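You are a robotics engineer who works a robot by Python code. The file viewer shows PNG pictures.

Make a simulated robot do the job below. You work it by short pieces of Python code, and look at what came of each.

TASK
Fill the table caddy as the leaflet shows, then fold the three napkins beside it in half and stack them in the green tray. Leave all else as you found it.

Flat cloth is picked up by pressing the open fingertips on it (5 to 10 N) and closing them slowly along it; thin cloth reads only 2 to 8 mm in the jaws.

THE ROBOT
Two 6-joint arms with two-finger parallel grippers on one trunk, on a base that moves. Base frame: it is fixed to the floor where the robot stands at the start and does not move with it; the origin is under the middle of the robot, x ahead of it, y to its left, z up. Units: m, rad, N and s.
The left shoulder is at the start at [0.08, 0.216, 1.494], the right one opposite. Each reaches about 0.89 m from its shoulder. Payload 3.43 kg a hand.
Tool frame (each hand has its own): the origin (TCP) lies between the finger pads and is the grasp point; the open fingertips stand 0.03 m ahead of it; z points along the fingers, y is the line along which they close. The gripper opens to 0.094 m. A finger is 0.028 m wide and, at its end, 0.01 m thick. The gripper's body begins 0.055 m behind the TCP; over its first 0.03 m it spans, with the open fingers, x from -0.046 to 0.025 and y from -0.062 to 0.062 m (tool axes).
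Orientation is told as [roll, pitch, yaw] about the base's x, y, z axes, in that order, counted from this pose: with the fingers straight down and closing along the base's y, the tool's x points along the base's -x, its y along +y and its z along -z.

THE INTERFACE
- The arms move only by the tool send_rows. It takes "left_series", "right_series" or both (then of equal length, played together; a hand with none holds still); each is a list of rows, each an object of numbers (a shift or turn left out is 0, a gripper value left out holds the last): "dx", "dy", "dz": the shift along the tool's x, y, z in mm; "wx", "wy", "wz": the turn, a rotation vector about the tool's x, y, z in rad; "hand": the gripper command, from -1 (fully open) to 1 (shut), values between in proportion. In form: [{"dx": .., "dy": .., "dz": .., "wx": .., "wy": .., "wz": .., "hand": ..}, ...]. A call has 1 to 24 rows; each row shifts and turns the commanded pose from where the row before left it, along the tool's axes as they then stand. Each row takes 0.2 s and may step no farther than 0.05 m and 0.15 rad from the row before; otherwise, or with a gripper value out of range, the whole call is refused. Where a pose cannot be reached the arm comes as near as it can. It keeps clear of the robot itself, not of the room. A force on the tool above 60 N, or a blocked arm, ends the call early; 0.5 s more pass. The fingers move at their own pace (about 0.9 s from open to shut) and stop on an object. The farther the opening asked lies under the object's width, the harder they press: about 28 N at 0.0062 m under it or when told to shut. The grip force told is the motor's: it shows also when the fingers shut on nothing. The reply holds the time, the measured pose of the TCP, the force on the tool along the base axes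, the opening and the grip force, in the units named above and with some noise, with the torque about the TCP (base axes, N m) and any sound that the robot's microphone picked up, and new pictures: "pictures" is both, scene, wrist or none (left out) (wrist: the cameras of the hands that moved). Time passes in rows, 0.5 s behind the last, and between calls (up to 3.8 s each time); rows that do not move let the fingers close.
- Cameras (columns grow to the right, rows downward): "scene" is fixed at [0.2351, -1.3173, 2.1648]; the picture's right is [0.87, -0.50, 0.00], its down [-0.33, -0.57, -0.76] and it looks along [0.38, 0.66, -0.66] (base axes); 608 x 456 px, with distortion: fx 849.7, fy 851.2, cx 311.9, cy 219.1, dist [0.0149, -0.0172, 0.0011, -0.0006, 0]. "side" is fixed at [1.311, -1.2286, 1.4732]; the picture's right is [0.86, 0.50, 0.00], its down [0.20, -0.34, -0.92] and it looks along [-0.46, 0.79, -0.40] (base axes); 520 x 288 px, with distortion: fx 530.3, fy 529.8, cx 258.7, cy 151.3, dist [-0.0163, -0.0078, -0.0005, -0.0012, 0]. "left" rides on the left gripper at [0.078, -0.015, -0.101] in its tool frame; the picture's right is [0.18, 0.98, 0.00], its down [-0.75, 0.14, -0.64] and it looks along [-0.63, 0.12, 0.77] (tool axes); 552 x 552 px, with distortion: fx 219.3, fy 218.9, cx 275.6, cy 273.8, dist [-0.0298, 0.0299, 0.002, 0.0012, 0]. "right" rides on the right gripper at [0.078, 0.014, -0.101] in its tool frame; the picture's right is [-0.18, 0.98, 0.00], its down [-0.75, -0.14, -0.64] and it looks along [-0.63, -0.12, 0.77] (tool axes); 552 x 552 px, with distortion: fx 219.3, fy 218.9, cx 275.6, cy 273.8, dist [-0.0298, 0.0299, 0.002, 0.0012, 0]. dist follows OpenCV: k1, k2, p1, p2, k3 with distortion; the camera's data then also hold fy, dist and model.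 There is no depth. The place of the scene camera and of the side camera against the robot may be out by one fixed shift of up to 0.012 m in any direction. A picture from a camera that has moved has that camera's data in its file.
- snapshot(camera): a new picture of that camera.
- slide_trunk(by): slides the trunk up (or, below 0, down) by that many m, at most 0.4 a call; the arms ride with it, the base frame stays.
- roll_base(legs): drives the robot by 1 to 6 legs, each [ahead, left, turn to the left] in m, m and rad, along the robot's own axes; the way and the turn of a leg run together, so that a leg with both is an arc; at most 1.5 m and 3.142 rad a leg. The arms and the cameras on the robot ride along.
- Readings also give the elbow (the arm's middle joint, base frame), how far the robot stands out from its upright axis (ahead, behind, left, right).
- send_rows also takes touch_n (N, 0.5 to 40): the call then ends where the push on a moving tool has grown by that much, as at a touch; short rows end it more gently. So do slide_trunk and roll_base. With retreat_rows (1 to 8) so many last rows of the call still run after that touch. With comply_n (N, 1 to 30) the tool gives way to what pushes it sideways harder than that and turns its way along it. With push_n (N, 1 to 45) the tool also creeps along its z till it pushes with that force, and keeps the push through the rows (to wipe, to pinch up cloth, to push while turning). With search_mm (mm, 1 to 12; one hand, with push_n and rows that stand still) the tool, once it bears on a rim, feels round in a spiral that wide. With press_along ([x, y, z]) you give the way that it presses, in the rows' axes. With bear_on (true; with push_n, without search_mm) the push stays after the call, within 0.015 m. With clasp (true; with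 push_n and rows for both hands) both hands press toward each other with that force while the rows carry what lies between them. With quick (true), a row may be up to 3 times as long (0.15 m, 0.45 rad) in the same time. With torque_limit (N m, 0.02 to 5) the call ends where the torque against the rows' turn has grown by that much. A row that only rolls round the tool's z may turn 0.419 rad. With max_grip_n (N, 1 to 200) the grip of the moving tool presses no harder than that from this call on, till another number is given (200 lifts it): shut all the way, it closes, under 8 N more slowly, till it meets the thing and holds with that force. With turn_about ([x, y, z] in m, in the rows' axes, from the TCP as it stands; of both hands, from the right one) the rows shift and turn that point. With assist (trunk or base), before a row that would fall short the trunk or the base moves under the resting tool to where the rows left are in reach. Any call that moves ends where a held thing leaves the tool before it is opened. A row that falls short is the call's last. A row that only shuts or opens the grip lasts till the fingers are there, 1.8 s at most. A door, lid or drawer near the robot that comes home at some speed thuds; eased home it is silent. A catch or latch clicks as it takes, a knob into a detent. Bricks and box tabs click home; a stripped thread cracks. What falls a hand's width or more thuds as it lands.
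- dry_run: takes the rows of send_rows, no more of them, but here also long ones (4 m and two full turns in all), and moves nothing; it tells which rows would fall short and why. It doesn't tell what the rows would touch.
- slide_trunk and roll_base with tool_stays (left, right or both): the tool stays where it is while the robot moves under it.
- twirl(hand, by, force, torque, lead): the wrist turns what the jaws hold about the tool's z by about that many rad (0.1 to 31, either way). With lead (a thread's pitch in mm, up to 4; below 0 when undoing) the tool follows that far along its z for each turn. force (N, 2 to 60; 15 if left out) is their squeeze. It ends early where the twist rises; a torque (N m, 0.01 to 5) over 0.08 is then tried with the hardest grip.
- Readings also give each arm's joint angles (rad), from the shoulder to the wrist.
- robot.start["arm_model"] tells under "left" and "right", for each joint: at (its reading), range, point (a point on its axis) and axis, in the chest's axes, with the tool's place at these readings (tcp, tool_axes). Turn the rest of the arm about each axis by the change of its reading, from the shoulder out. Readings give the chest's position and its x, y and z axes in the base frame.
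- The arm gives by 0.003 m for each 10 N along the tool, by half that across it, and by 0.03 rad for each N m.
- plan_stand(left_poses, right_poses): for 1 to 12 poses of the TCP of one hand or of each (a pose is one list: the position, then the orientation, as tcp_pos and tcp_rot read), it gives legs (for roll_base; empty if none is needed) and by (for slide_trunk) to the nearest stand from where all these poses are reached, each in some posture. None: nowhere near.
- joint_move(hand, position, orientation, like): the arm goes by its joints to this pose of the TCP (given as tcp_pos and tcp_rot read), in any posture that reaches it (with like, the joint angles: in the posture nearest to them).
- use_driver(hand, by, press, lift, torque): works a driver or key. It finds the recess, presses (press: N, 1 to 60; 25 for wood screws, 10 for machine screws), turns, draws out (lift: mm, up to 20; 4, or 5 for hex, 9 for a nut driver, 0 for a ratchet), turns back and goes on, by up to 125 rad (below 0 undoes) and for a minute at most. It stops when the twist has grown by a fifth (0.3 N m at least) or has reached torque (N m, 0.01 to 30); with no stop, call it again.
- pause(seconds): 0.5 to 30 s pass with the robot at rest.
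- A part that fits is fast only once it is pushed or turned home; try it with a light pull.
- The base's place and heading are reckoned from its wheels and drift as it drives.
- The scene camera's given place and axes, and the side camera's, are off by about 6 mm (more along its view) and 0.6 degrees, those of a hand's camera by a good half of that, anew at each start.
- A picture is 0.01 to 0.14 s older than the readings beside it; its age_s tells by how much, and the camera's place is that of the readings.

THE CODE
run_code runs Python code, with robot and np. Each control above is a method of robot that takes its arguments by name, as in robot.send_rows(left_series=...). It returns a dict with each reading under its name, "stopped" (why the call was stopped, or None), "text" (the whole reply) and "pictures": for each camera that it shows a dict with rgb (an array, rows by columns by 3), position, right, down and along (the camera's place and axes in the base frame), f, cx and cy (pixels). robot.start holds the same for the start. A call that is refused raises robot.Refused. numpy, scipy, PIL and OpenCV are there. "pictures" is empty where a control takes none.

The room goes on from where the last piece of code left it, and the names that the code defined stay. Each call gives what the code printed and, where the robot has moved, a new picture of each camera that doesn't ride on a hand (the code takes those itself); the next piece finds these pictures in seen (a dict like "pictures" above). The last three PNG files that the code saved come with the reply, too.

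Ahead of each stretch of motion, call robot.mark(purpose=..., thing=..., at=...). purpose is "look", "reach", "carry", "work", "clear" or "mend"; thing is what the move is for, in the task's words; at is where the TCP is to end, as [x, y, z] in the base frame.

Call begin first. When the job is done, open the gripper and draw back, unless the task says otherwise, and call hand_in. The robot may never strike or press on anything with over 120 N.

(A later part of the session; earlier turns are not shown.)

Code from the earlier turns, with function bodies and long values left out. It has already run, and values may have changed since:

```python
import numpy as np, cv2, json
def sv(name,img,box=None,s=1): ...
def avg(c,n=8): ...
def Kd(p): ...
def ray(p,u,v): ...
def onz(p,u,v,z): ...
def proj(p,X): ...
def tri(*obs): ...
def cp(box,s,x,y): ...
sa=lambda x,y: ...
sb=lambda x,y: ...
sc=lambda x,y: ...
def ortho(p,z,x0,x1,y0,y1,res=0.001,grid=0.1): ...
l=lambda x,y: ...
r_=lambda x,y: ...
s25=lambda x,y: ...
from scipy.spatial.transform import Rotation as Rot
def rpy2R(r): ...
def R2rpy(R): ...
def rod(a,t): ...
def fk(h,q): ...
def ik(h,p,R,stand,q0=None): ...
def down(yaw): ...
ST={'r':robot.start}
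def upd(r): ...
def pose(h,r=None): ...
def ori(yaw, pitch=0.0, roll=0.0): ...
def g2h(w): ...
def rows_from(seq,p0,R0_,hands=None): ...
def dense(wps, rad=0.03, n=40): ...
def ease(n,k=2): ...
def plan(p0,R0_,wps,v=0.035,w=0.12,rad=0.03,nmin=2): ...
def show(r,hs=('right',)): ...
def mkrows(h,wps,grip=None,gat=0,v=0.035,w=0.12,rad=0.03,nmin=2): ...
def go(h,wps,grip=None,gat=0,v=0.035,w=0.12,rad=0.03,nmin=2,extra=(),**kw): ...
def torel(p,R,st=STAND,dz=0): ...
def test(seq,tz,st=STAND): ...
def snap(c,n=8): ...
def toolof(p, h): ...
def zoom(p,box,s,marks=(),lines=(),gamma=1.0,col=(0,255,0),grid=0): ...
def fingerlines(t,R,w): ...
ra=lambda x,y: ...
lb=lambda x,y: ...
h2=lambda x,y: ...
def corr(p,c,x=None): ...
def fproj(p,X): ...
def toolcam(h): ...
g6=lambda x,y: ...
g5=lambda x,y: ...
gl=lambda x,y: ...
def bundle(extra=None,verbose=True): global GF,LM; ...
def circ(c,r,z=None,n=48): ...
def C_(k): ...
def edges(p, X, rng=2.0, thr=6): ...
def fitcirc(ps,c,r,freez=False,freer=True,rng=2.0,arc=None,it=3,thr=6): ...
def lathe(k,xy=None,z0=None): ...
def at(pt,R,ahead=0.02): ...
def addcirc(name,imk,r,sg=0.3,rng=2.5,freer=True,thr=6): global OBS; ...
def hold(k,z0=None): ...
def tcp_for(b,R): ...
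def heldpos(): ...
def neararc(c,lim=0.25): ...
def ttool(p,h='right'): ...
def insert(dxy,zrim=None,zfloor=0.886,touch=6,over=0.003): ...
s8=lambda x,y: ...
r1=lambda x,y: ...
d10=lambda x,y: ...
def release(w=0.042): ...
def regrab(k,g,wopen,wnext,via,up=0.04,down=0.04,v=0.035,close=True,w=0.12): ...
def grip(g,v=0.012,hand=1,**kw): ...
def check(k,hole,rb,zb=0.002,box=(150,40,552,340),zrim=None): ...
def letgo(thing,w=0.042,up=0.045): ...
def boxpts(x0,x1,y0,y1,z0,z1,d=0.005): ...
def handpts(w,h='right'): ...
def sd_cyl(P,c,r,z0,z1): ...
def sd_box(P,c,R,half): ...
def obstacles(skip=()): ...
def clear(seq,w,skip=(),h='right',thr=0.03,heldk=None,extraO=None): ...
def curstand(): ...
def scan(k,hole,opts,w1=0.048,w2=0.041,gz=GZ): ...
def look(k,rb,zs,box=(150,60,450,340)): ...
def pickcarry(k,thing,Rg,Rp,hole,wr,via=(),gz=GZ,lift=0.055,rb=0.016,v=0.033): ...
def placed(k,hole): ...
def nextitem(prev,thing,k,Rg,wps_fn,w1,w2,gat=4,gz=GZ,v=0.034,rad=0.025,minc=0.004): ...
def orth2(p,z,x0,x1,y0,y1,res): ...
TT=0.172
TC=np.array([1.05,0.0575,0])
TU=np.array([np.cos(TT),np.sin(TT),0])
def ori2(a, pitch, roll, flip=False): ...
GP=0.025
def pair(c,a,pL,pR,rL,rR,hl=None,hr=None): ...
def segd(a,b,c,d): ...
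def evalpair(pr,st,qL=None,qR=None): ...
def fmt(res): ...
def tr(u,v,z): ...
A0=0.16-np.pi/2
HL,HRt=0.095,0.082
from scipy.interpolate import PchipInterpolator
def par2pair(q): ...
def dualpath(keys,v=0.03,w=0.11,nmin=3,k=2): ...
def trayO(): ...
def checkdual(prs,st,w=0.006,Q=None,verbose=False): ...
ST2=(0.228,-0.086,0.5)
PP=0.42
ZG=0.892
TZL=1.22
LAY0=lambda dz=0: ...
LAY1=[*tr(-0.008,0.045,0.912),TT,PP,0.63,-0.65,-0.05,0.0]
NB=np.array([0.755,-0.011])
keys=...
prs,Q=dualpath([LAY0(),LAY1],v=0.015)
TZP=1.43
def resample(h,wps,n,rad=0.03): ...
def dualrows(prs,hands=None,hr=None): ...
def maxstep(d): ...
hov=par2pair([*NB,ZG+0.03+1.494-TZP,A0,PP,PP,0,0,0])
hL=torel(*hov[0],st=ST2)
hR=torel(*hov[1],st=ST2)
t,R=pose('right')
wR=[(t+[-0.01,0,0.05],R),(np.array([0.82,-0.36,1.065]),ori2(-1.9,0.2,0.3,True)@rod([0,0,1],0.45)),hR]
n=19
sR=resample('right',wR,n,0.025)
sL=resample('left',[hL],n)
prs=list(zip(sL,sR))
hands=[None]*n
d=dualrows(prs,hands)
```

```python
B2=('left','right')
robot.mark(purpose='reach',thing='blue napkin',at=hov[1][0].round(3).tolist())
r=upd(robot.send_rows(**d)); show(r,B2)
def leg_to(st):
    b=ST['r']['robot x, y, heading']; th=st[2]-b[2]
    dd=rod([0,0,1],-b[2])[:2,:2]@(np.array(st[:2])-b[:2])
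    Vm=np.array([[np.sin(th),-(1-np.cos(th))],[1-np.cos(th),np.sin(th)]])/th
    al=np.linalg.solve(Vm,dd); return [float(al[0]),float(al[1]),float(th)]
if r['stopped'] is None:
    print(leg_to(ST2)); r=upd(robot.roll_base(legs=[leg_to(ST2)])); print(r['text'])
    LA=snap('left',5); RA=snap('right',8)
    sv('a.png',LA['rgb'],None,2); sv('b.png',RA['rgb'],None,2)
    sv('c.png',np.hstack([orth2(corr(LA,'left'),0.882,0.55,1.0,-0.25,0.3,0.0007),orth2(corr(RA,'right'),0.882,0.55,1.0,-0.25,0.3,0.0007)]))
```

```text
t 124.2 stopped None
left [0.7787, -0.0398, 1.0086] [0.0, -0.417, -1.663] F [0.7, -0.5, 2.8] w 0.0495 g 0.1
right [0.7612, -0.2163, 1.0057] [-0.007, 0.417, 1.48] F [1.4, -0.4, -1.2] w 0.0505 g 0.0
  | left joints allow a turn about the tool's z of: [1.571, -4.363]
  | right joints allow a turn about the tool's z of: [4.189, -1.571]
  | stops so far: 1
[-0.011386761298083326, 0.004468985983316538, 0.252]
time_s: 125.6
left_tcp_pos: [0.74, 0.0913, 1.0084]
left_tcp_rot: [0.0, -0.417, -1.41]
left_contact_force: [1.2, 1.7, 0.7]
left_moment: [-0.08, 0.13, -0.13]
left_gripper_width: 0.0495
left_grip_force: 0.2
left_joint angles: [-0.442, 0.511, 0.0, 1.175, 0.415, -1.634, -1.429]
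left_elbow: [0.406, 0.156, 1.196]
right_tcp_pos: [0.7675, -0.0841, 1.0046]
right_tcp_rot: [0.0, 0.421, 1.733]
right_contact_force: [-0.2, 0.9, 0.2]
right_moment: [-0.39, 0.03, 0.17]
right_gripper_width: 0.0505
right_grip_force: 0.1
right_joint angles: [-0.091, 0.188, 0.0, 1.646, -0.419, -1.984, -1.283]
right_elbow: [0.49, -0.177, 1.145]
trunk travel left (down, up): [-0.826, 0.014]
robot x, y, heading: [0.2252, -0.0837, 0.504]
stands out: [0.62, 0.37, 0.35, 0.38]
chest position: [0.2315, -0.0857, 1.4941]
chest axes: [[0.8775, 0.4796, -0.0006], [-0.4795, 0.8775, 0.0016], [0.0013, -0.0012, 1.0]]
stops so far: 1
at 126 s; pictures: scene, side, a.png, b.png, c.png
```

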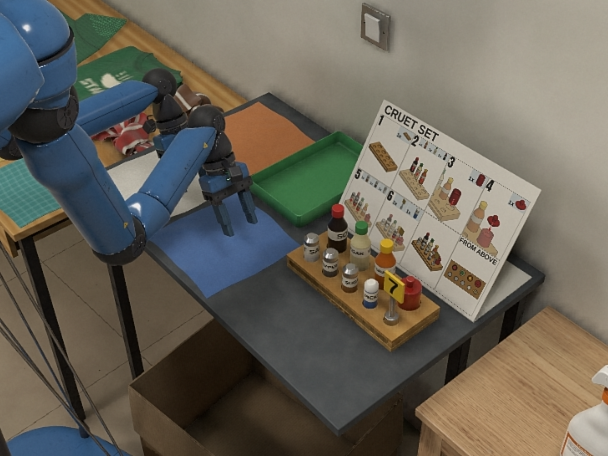

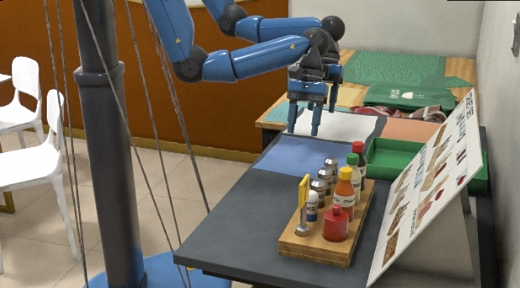

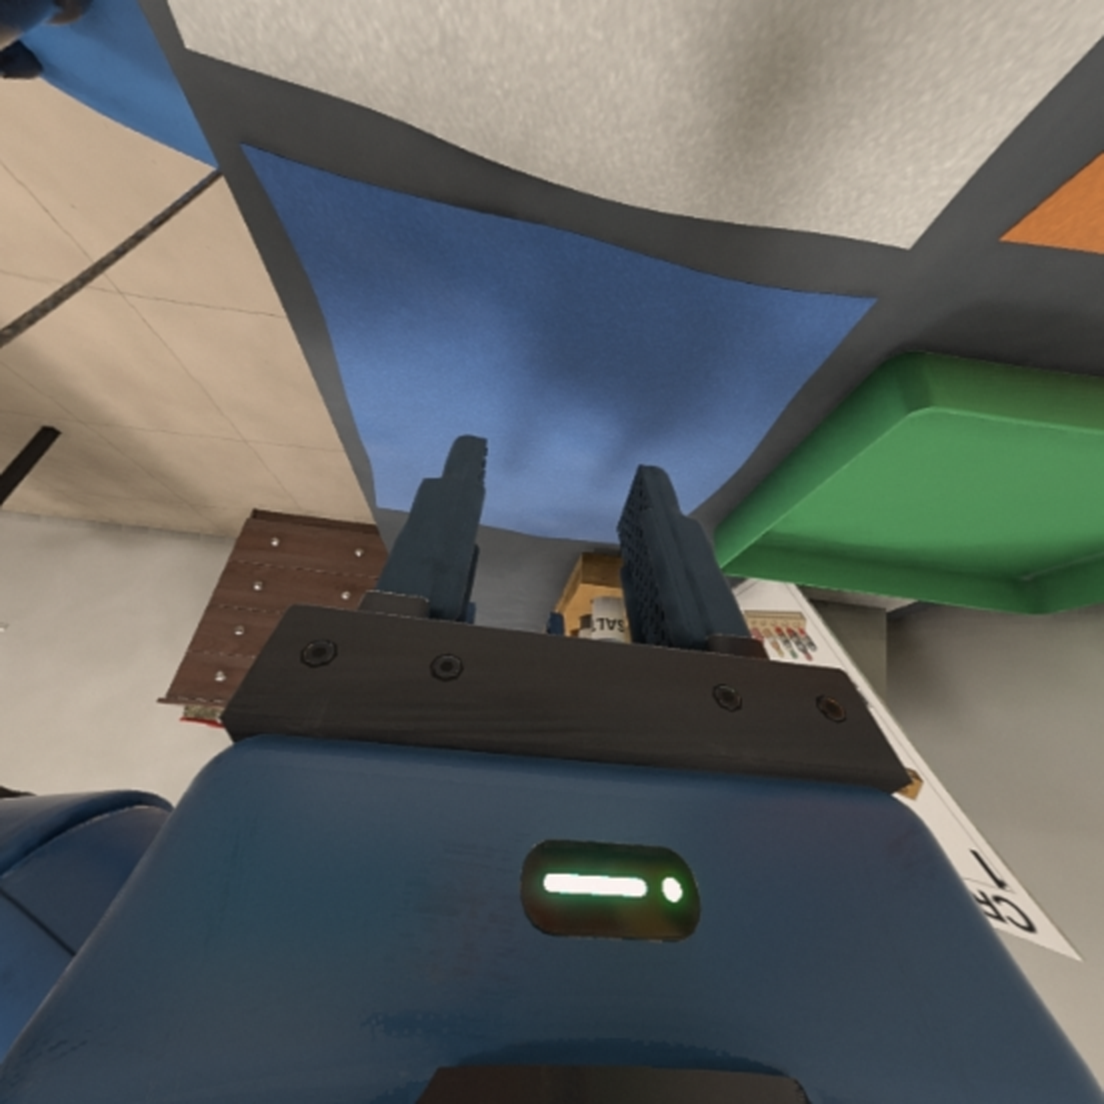

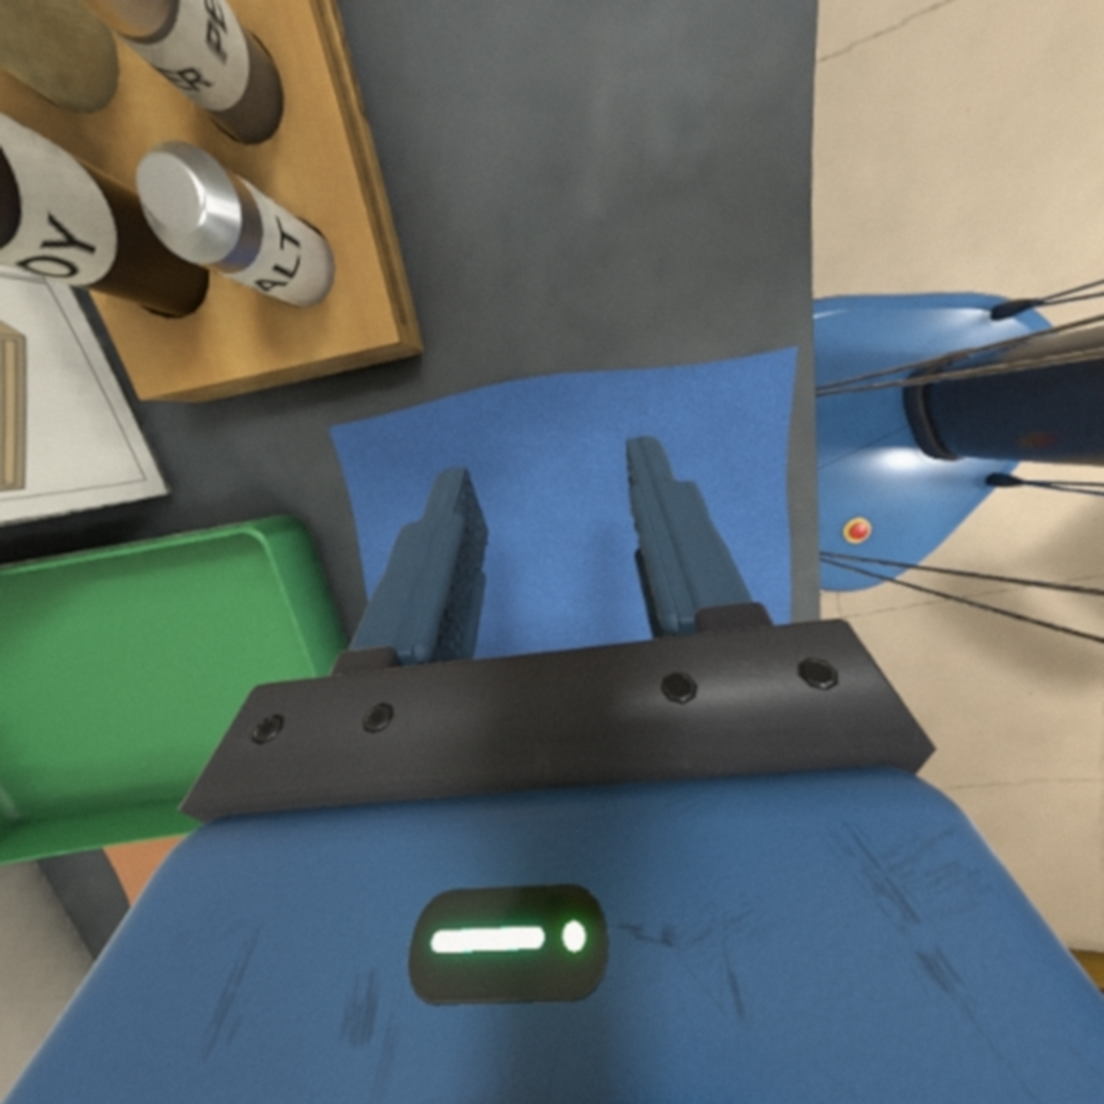

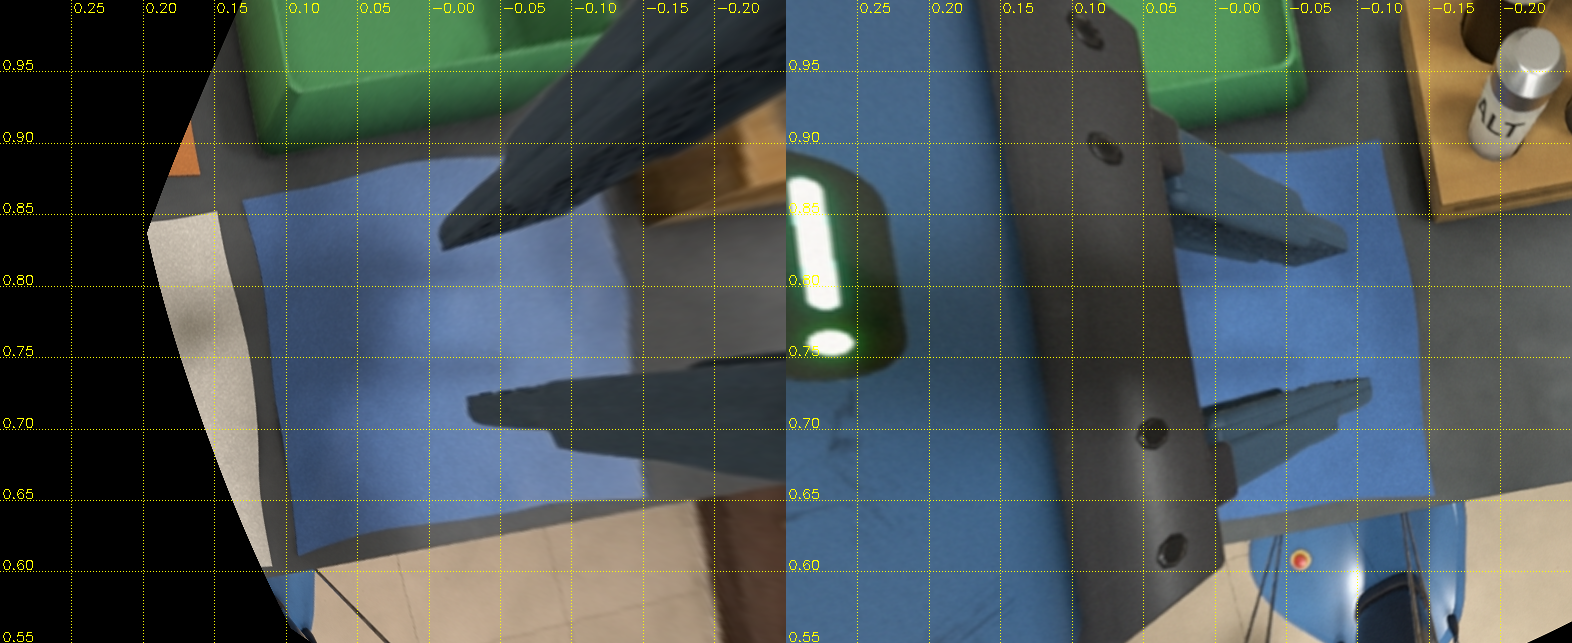

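```python
NB=np.array([0.758,-0.012]); A0=0.168-np.pi/2
pin=par2pair([*NB,ZG+0.004,A0,PP,PP,0,0,0])
robot.mark(purpose='reach',thing='blue napkin',at=pin[1][0].round(3).tolist())
r=upd(robot.slide_trunk(by=TZP-r['chest position'][2])); show(r,B2)
def both_to(pr,n):
    return list(zip(resample('left',[pr[0]],n),resample('right',[pr[1]],n)))
d=dualrows(both_to(pin,4)); print(maxstep(d))
r=upd(robot.send_rows(**d,touch_n=8)); show(r,B2)
def tipz(h):
    t,R=pose(h); w=ST['r'][h+'_gripper_width']
    return [round(min((t+R@np.array([x,s*(w/2+0.005),0.03]))[2] for x in(-0.014,0.014)),4) for s in(-1,1)]
print(tipz('left'),tipz('right'))
LB=snap('left',4); RB_=snap('right',6)
sv('a.png',np.hstack([zoom(LB,(100,20,460,340),2.2),zoom(RB_,(100,20,460,340),2.2)]))
```

```text
t 127.0 stopped None
left [0.7389, 0.0919, 0.9452] [0.0, -0.417, -1.41] F [1.7, 0.8, 0.5] w 0.0495 g 0.0
right [0.7662, -0.083, 0.9414] [0.0, 0.421, 1.733] F [-1.1, 0.9, -0.6] w 0.0505 g 0.0
  | stops so far: 1
[np.float64(8.806), np.float64(0.003)]
t 128.6 stopped None
left [0.7406, 0.0919, 0.9182] [0.0, -0.417, -1.401] F [1.8, 1.4, 3.0] w 0.0495 g 0.0
right [0.77, -0.0829, 0.9183] [0.0, 0.422, 1.742] F [0.4, 0.2, -0.8] w 0.0505 g 0.0
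  | left joints allow a turn about the tool's z of: [1.396, -4.363]
  | right joints allow a turn about the tool's z of: [4.189, -1.745]
  | stops so far: 1
[np.float64(0.8851), np.float64(0.8851)] [np.float64(0.8852), np.float64(0.8852)]
at 129 s; pictures: scene, side, a.png
```

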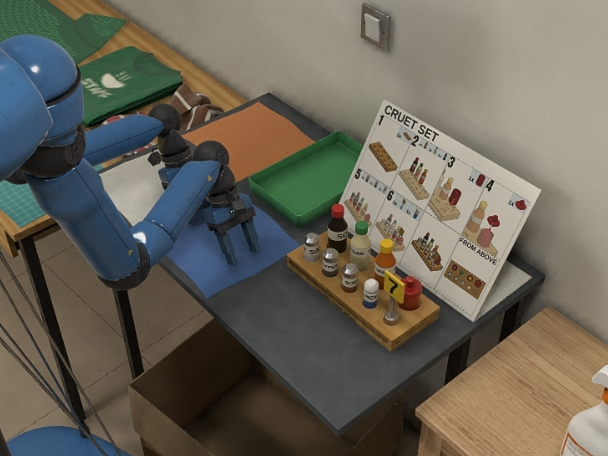

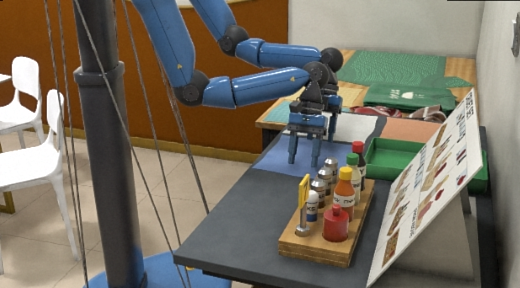

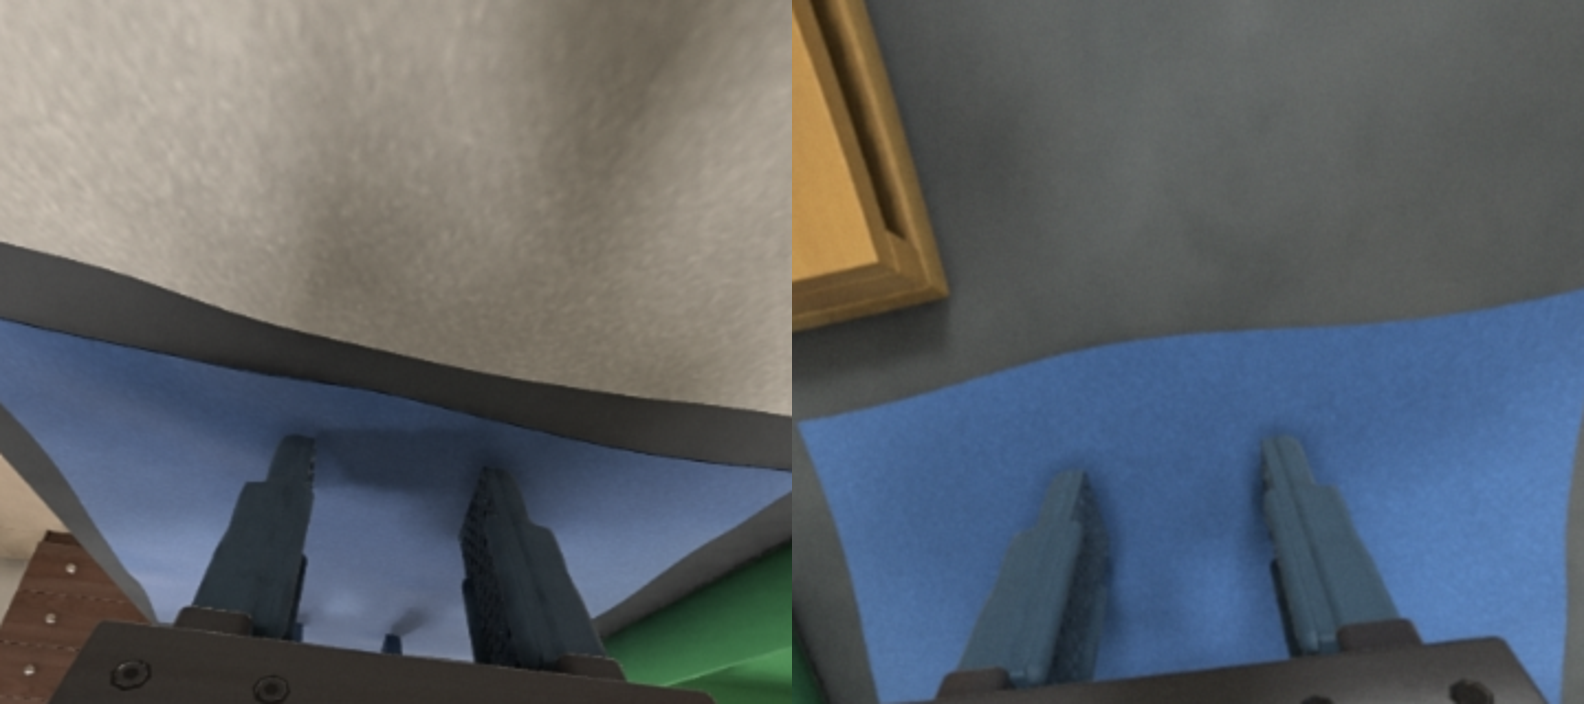

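```python
def pinch(thing,N=8):
    rows=[{} for i in range(6)]+[{'hand':g2h(w)} for w in(0.044,0.038,0.032,0.026,0.020,0.014)]+[{'hand':1},{},{}]
    robot.mark(purpose='work',thing=thing,at=ST['r']['right_tcp_pos'])
    r=upd(robot.send_rows(left_series=rows,right_series=rows,push_n=N)); show(r,B2); print(tipz('left'),tipz('right'))
    return r
def views(n=4):
    Lq=snap('left',n); Rq=snap('right',n+2); Sq=snap('scene',n); Dq=snap('side',n)
    sv('a.png',np.hstack([zoom(Lq,(40,0,520,340),1.65,gamma=0.8),zoom(Rq,(40,0,520,340),1.65,gamma=0.8)]))
    sv('b.png',zoom(Sq,(70,40,390,320),4,gamma=0.8)); sv('c.png',zoom(Dq,(230,20,500,220),5,gamma=0.9))
    return Lq,Rq,Sq,Dq
r=pinch('blue napkin'); V1=views()
```

```text
t 139.0 stopped None
left [0.7416, 0.0874, 0.9148] [0.01, -0.426, -1.407] F [0.6, 0.3, 9.7] w 0.0053 g 5.3
right [0.7706, -0.0857, 0.9141] [-0.009, 0.419, 1.737] F [1.0, 0.2, 6.3] w 0.003 g 3.7
  | left_mean force: [0.58, 0.44, 7.87]
  | right_mean force: [-0.96, 1.2, 7.65]
  | left joints allow a turn about the tool's z of: [1.396, -4.363]
  | right joints allow a turn about the tool's z of: [4.189, -1.745]
  | stops so far: 1
[np.float64(0.8816), np.float64(0.8818)] [np.float64(0.8811), np.float64(0.8809)]
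at 139 s; pictures: scene, side, a.png, b.png, c.png
```

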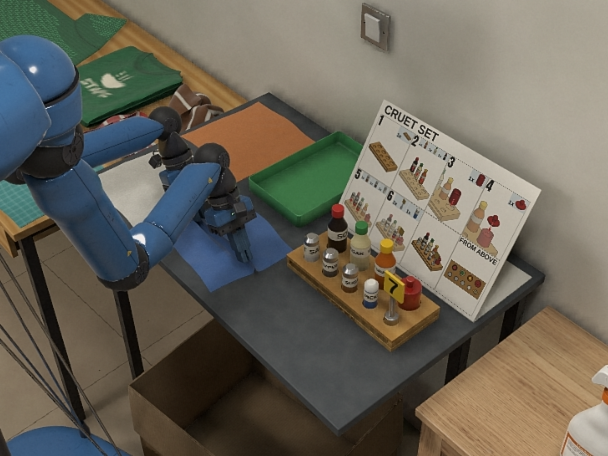

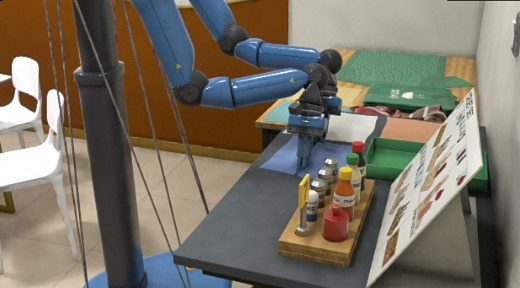

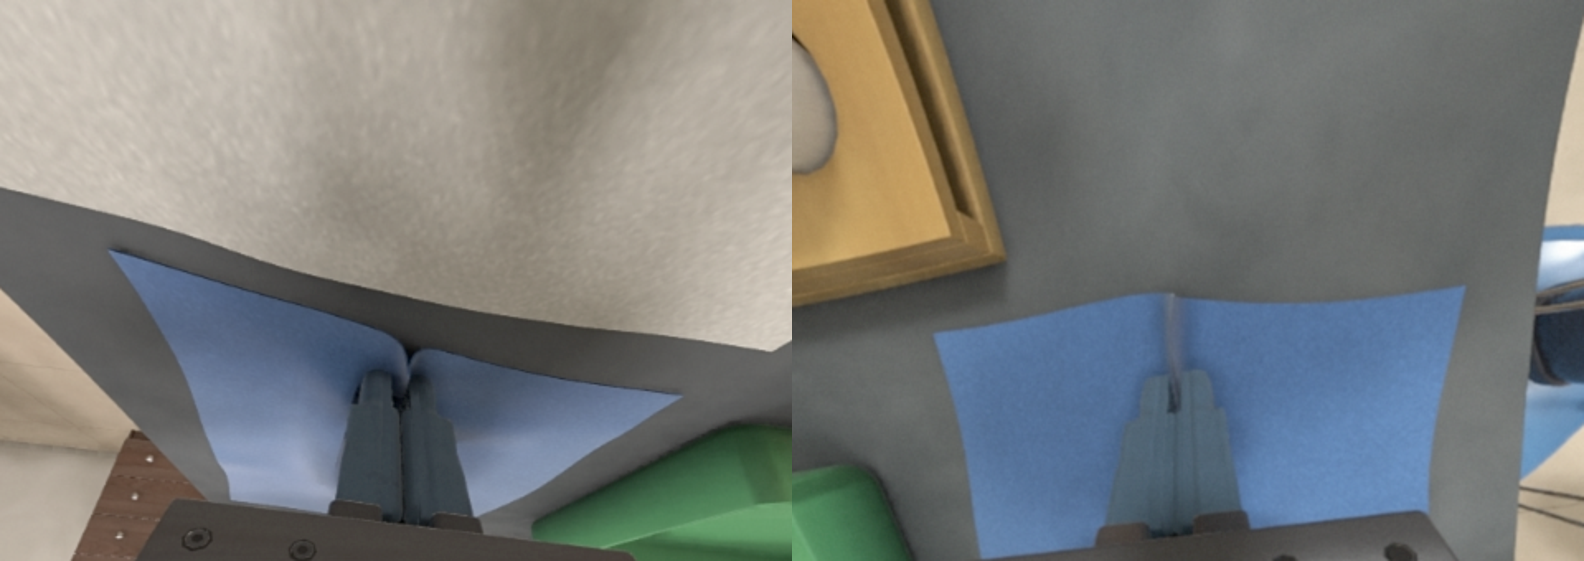

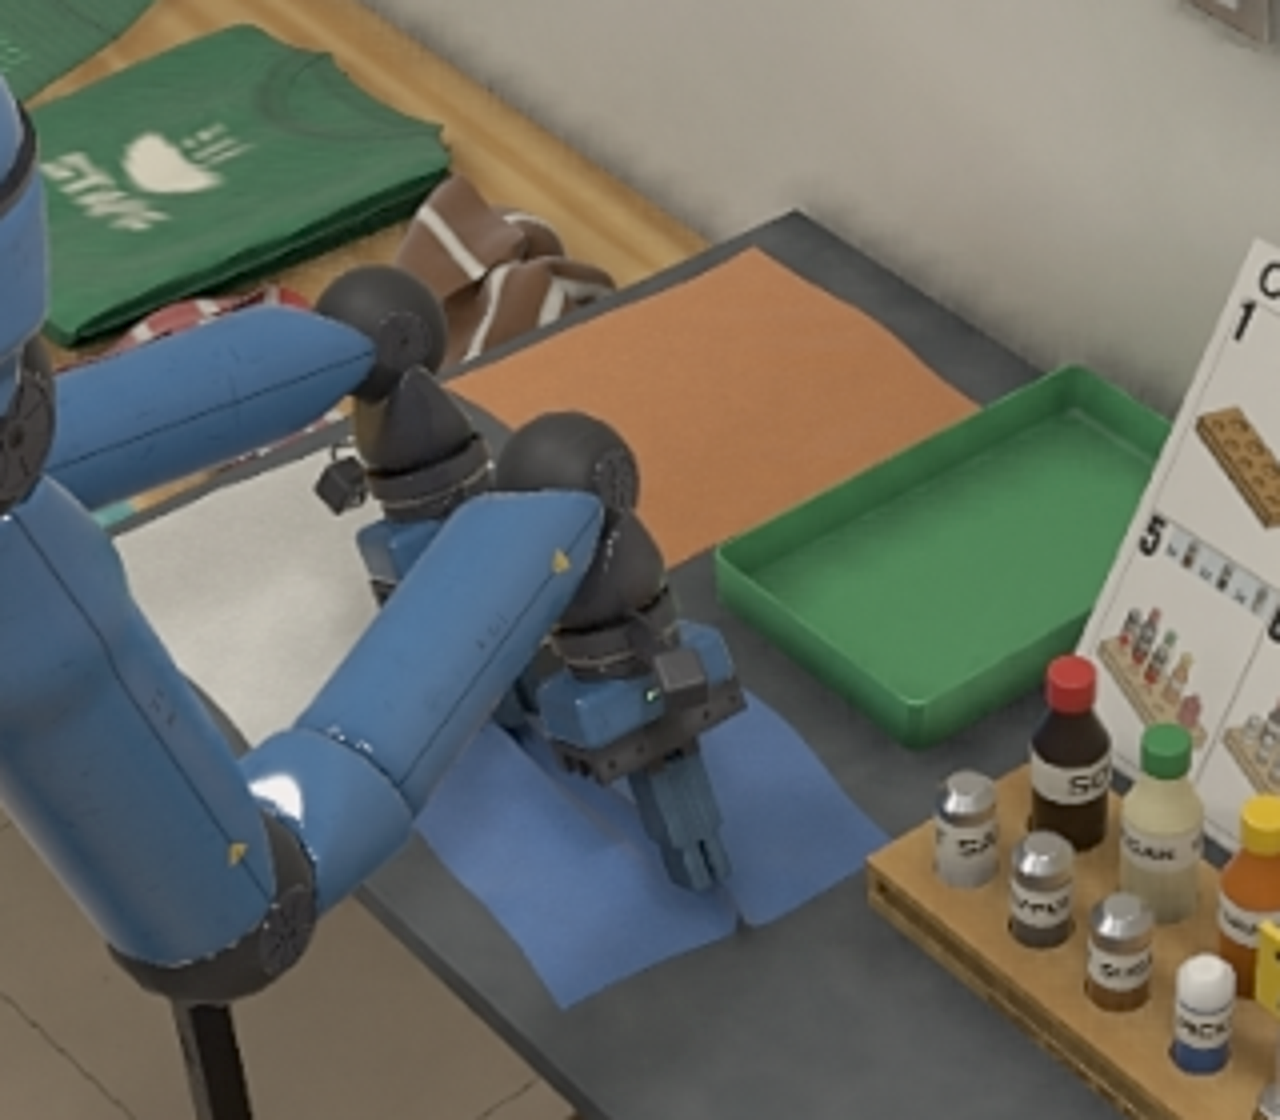

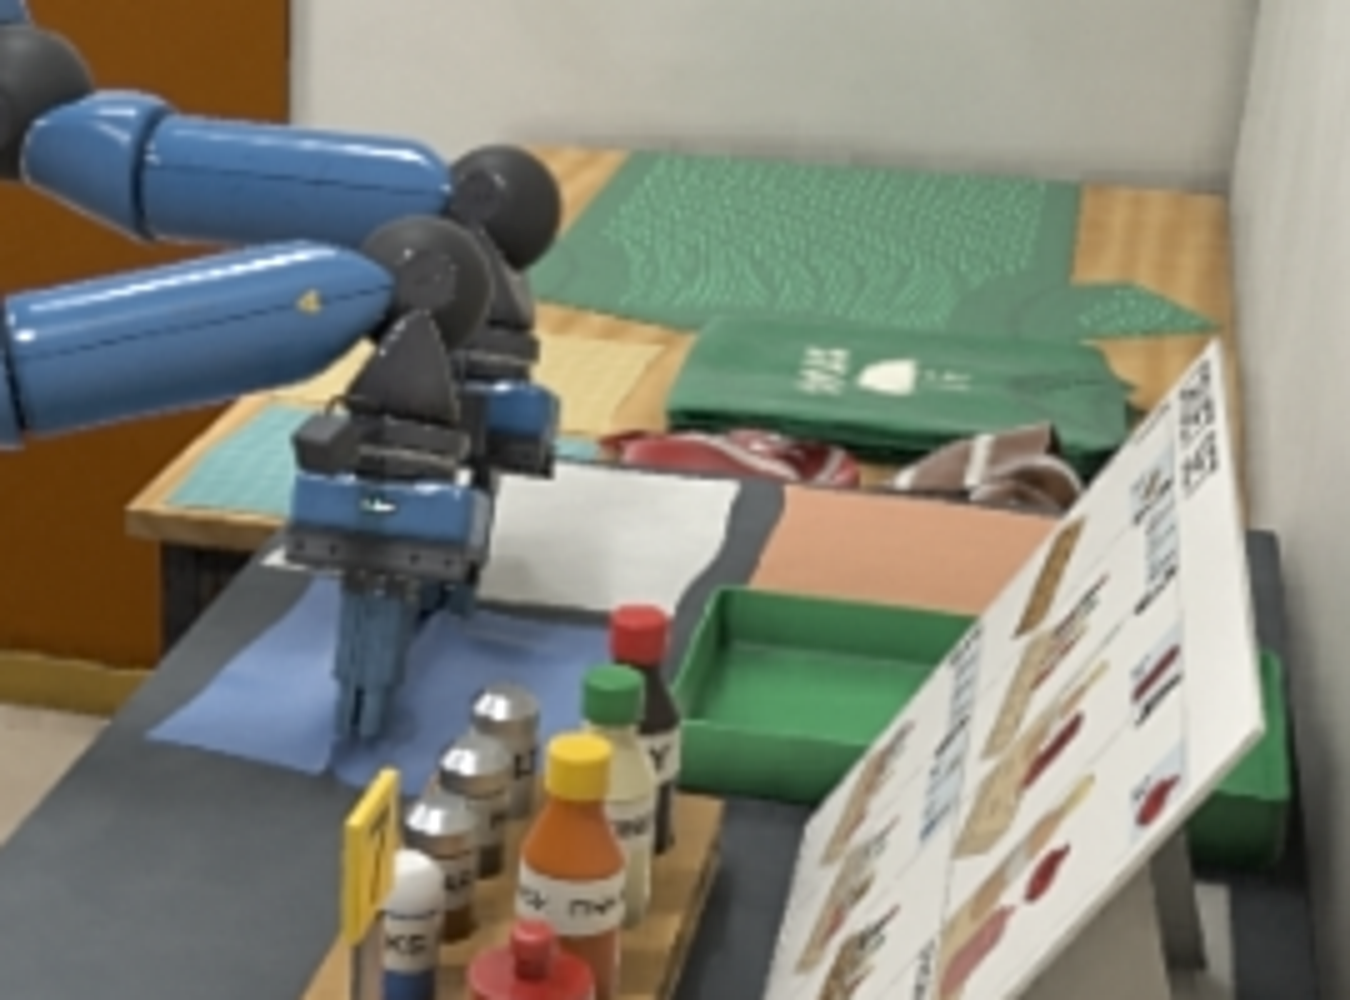

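```python
def curpar():
    (tl,Rl),(trr,Rr)=pose('left'),pose('right'); gl_=tl+GP*Rl[:,2]; gr=trr+GP*Rr[:,2]; e=gr-gl_; L=np.linalg.norm(e[:2]); a=np.arctan2(e[1],e[0])
    return gl_+e*HL/(HL+HRt),a,L
c,a,L=curpar(); print(c,a,L)
HL,HRt=0.094,L-0.001-0.094
c,a,L=curpar()
k0=[*c,a,PP,PP,0,0,0]; k1=[c[0]+0.003,c[1],0.95,a,PP,PP,0.03,0.25,0]; k2=[c[0]+0.015,c[1]+0.01,1.03,a+0.03,PP,PP,0.08,0.5,0]
prs,Q=dualpath([k0,k1,k2],v=0.022,w=0.09); print(len(prs)); checkdual(prs,curstand(),Q=Q)
d=dualrows(prs,[1]+[None]*(len(prs)-1)); dr=robot.dry_run(**d)['text']; print(maxstep(d),dr); assert 'every row' in dr
robot.mark(purpose='work',thing='blue napkin',at=prs[-1][1][0].round(3).tolist())
r=upd(robot.send_rows(**d)); show(r,B2); V2=views()
```

```text
[ 0.75908184 -0.0155733   0.89162115] -1.4048055699487585 0.17535234261252952
9
  errL,errR,gap,q4L,q4R,q6,q7R [0.    0.    0.159 1.065 1.592 1.898 1.257]
  L {('finger', 'table'): (0.007, 0)} R {('finger', 'table'): (0.0067, 0)}
  cloth {}
[np.float64(20.441), np.float64(0.084)] every row is in reach
t 141.2 stopped None
left [0.7528, 0.0968, 1.0481] [0.077, -0.419, -1.407] F [0.3, -0.3, -0.2] w 0.0017 g 28.2
right [0.7781, -0.0778, 1.0462] [-0.529, 0.366, 1.559] F [1.2, 0.4, -2.8] w 0.0017 g 27.5
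  | left joints allow a turn about the tool's z of: [1.571, -4.189]
  | right joints allow a turn about the tool's z of: [4.189, -1.745]
  | stops so far: 1
at 143 s; pictures: scene, side, a.png, b.png, c.png
```

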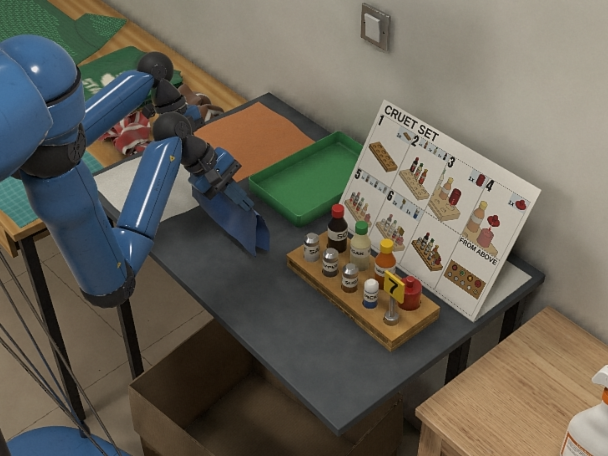

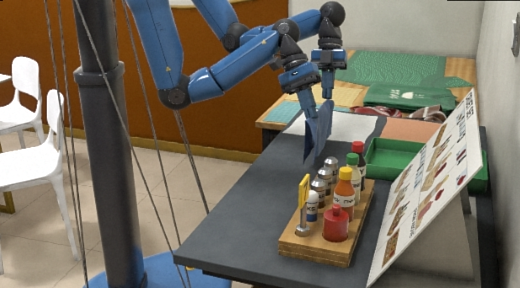

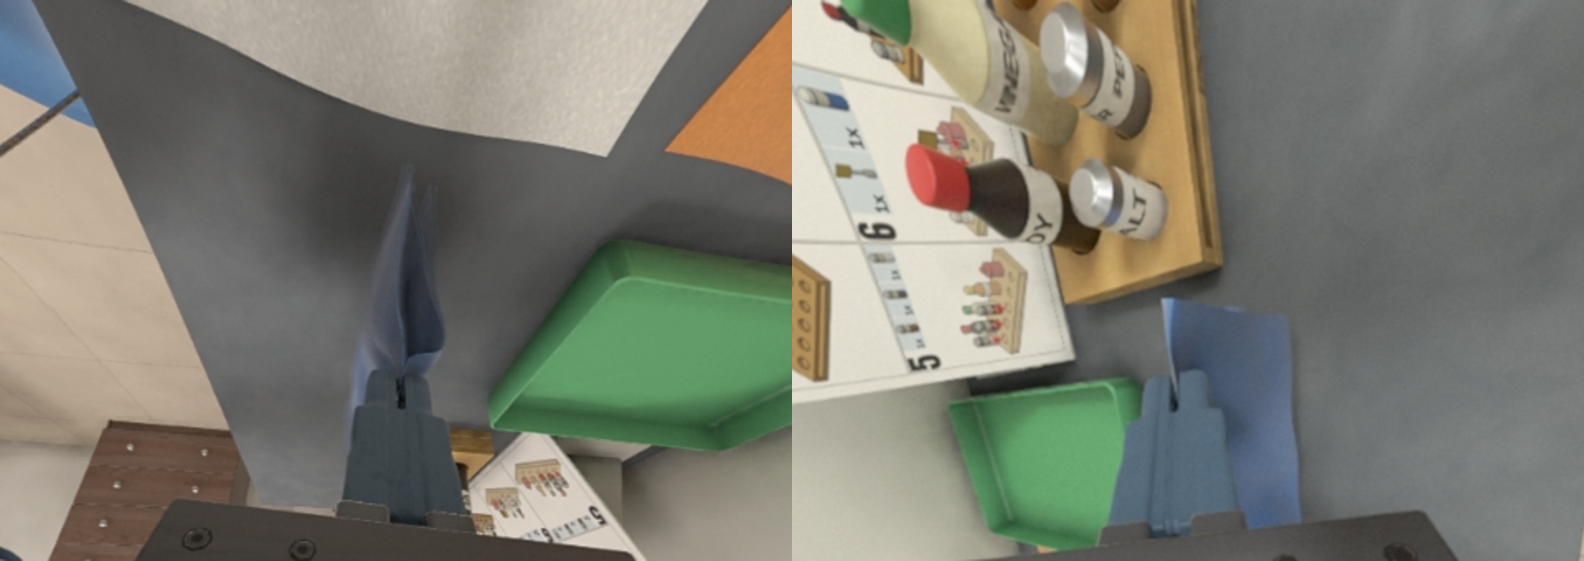

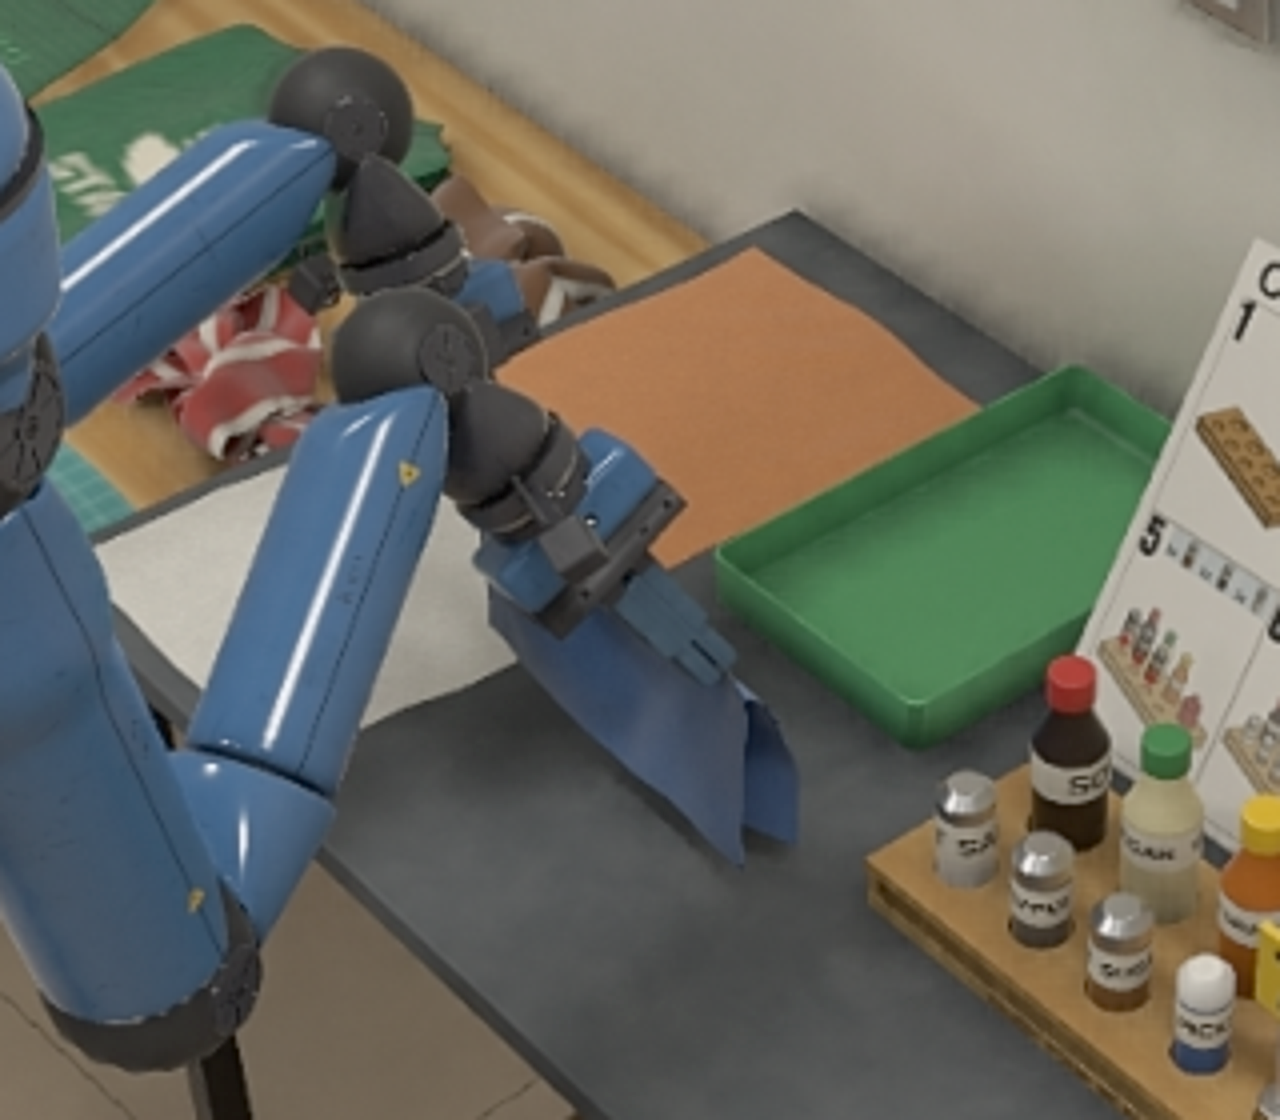

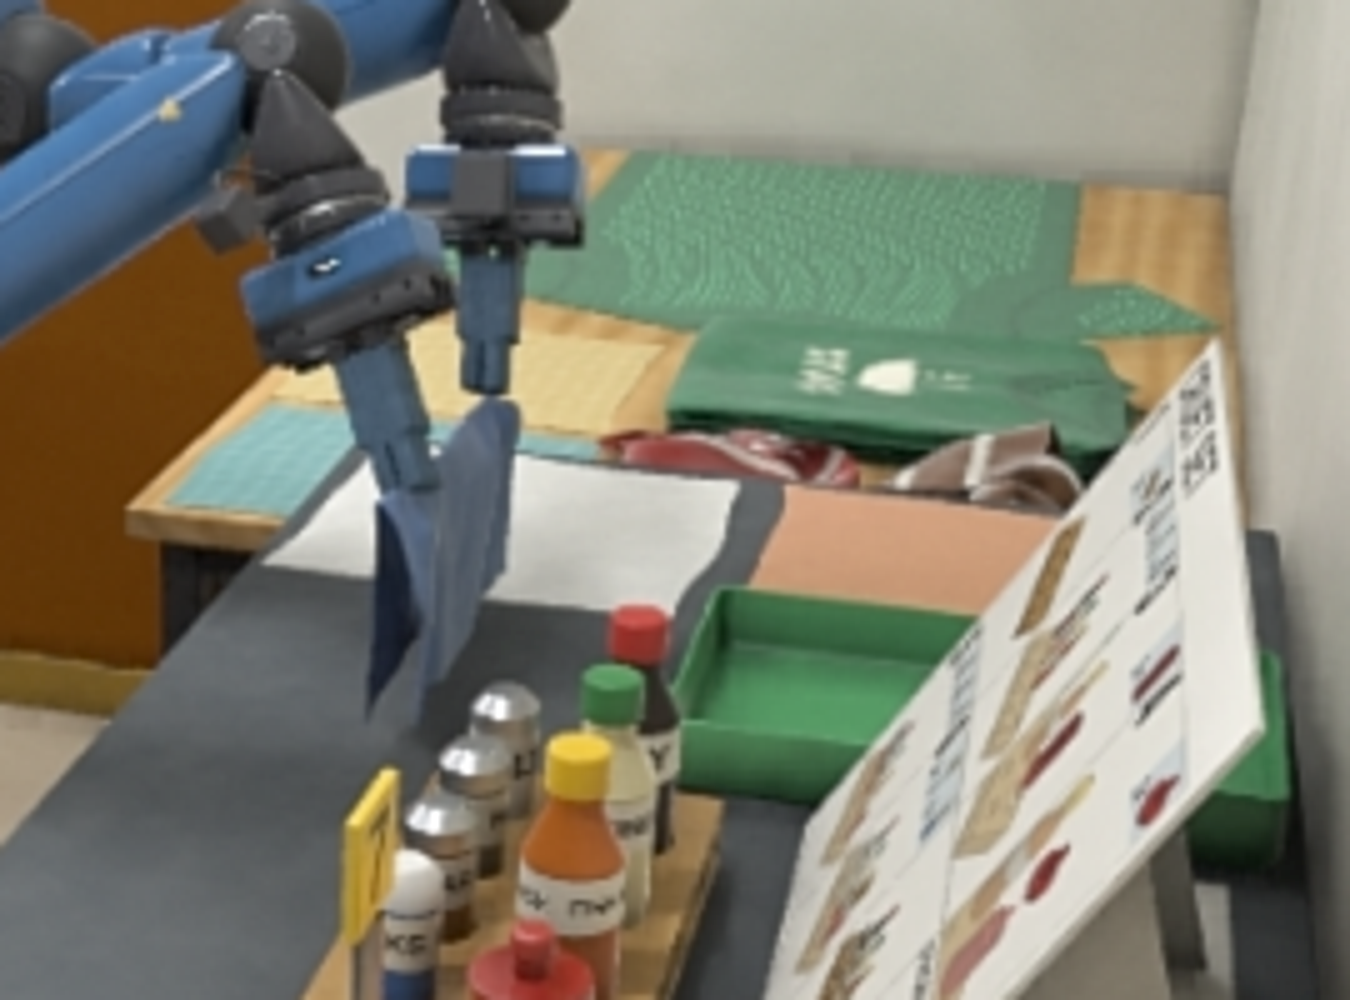

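```python
def vv(V):
    Lq,Rq,Sq,Dq=V
    return (lambda x,y:(corr(Lq,'left'),*cp((40,0),1.65,x,y))),(lambda x,y:(corr(Rq,'right'),*cp((40,0),1.65,x-792,y))),(lambda x,y:(corr(Sq,'scene'),*cp((70,40),4,x,y))),(lambda x,y:(corr(Dq,'side'),*cp((230,20),5,x,y)))
fl,fr,fs,fd=vv(V2); c,a,L=curpar(); e=np.array([np.cos(a),np.sin(a),0]); nrm=np.array([-np.sin(a),np.cos(a),0]); print(c,a,L)
def rel(X): return np.round([(X-c)@e,(X-c)@nrm,X[2]-c[2]],4)
for n_,ob in {'nearR':(fs(742,866),fd(368,724),fr(1287,314)),'farR':(fs(797,845),fd(413,733),fr(1243,309)),'creaseR':(fs(745,697),fd(378,497),fr(1163,298)),'nearL':(fs(490,625),fl(408,164))}.items():
    X,err=tri(*ob); print(n_,rel(X),err)
Lq=V2[0]; sv('a.png',zoom(Lq,(220,80,340,260),7,gamma=0.6)); sv('b.png',zoom(V2[1],(220,150,380,330),6,gamma=0.7))
```

```text
[ 0.7748293  -0.00604438  1.02571652] -1.3749727299051753 0.17614726752305543
nearR [ 0.1133 -0.0113 -0.1178] [0.0014, 0.0009, 0.001]
farR [ 0.1231  0.0163 -0.1142] [0.002, 0.0016, 0.0007]
creaseR [ 0.121  -0.0076  0.0078] [0.002, 0.0005, 0.0018]
nearL [-0.1332 -0.0009 -0.107 ] [0.0, 0.0]
at 143 s; pictures: a.png, b.png
```

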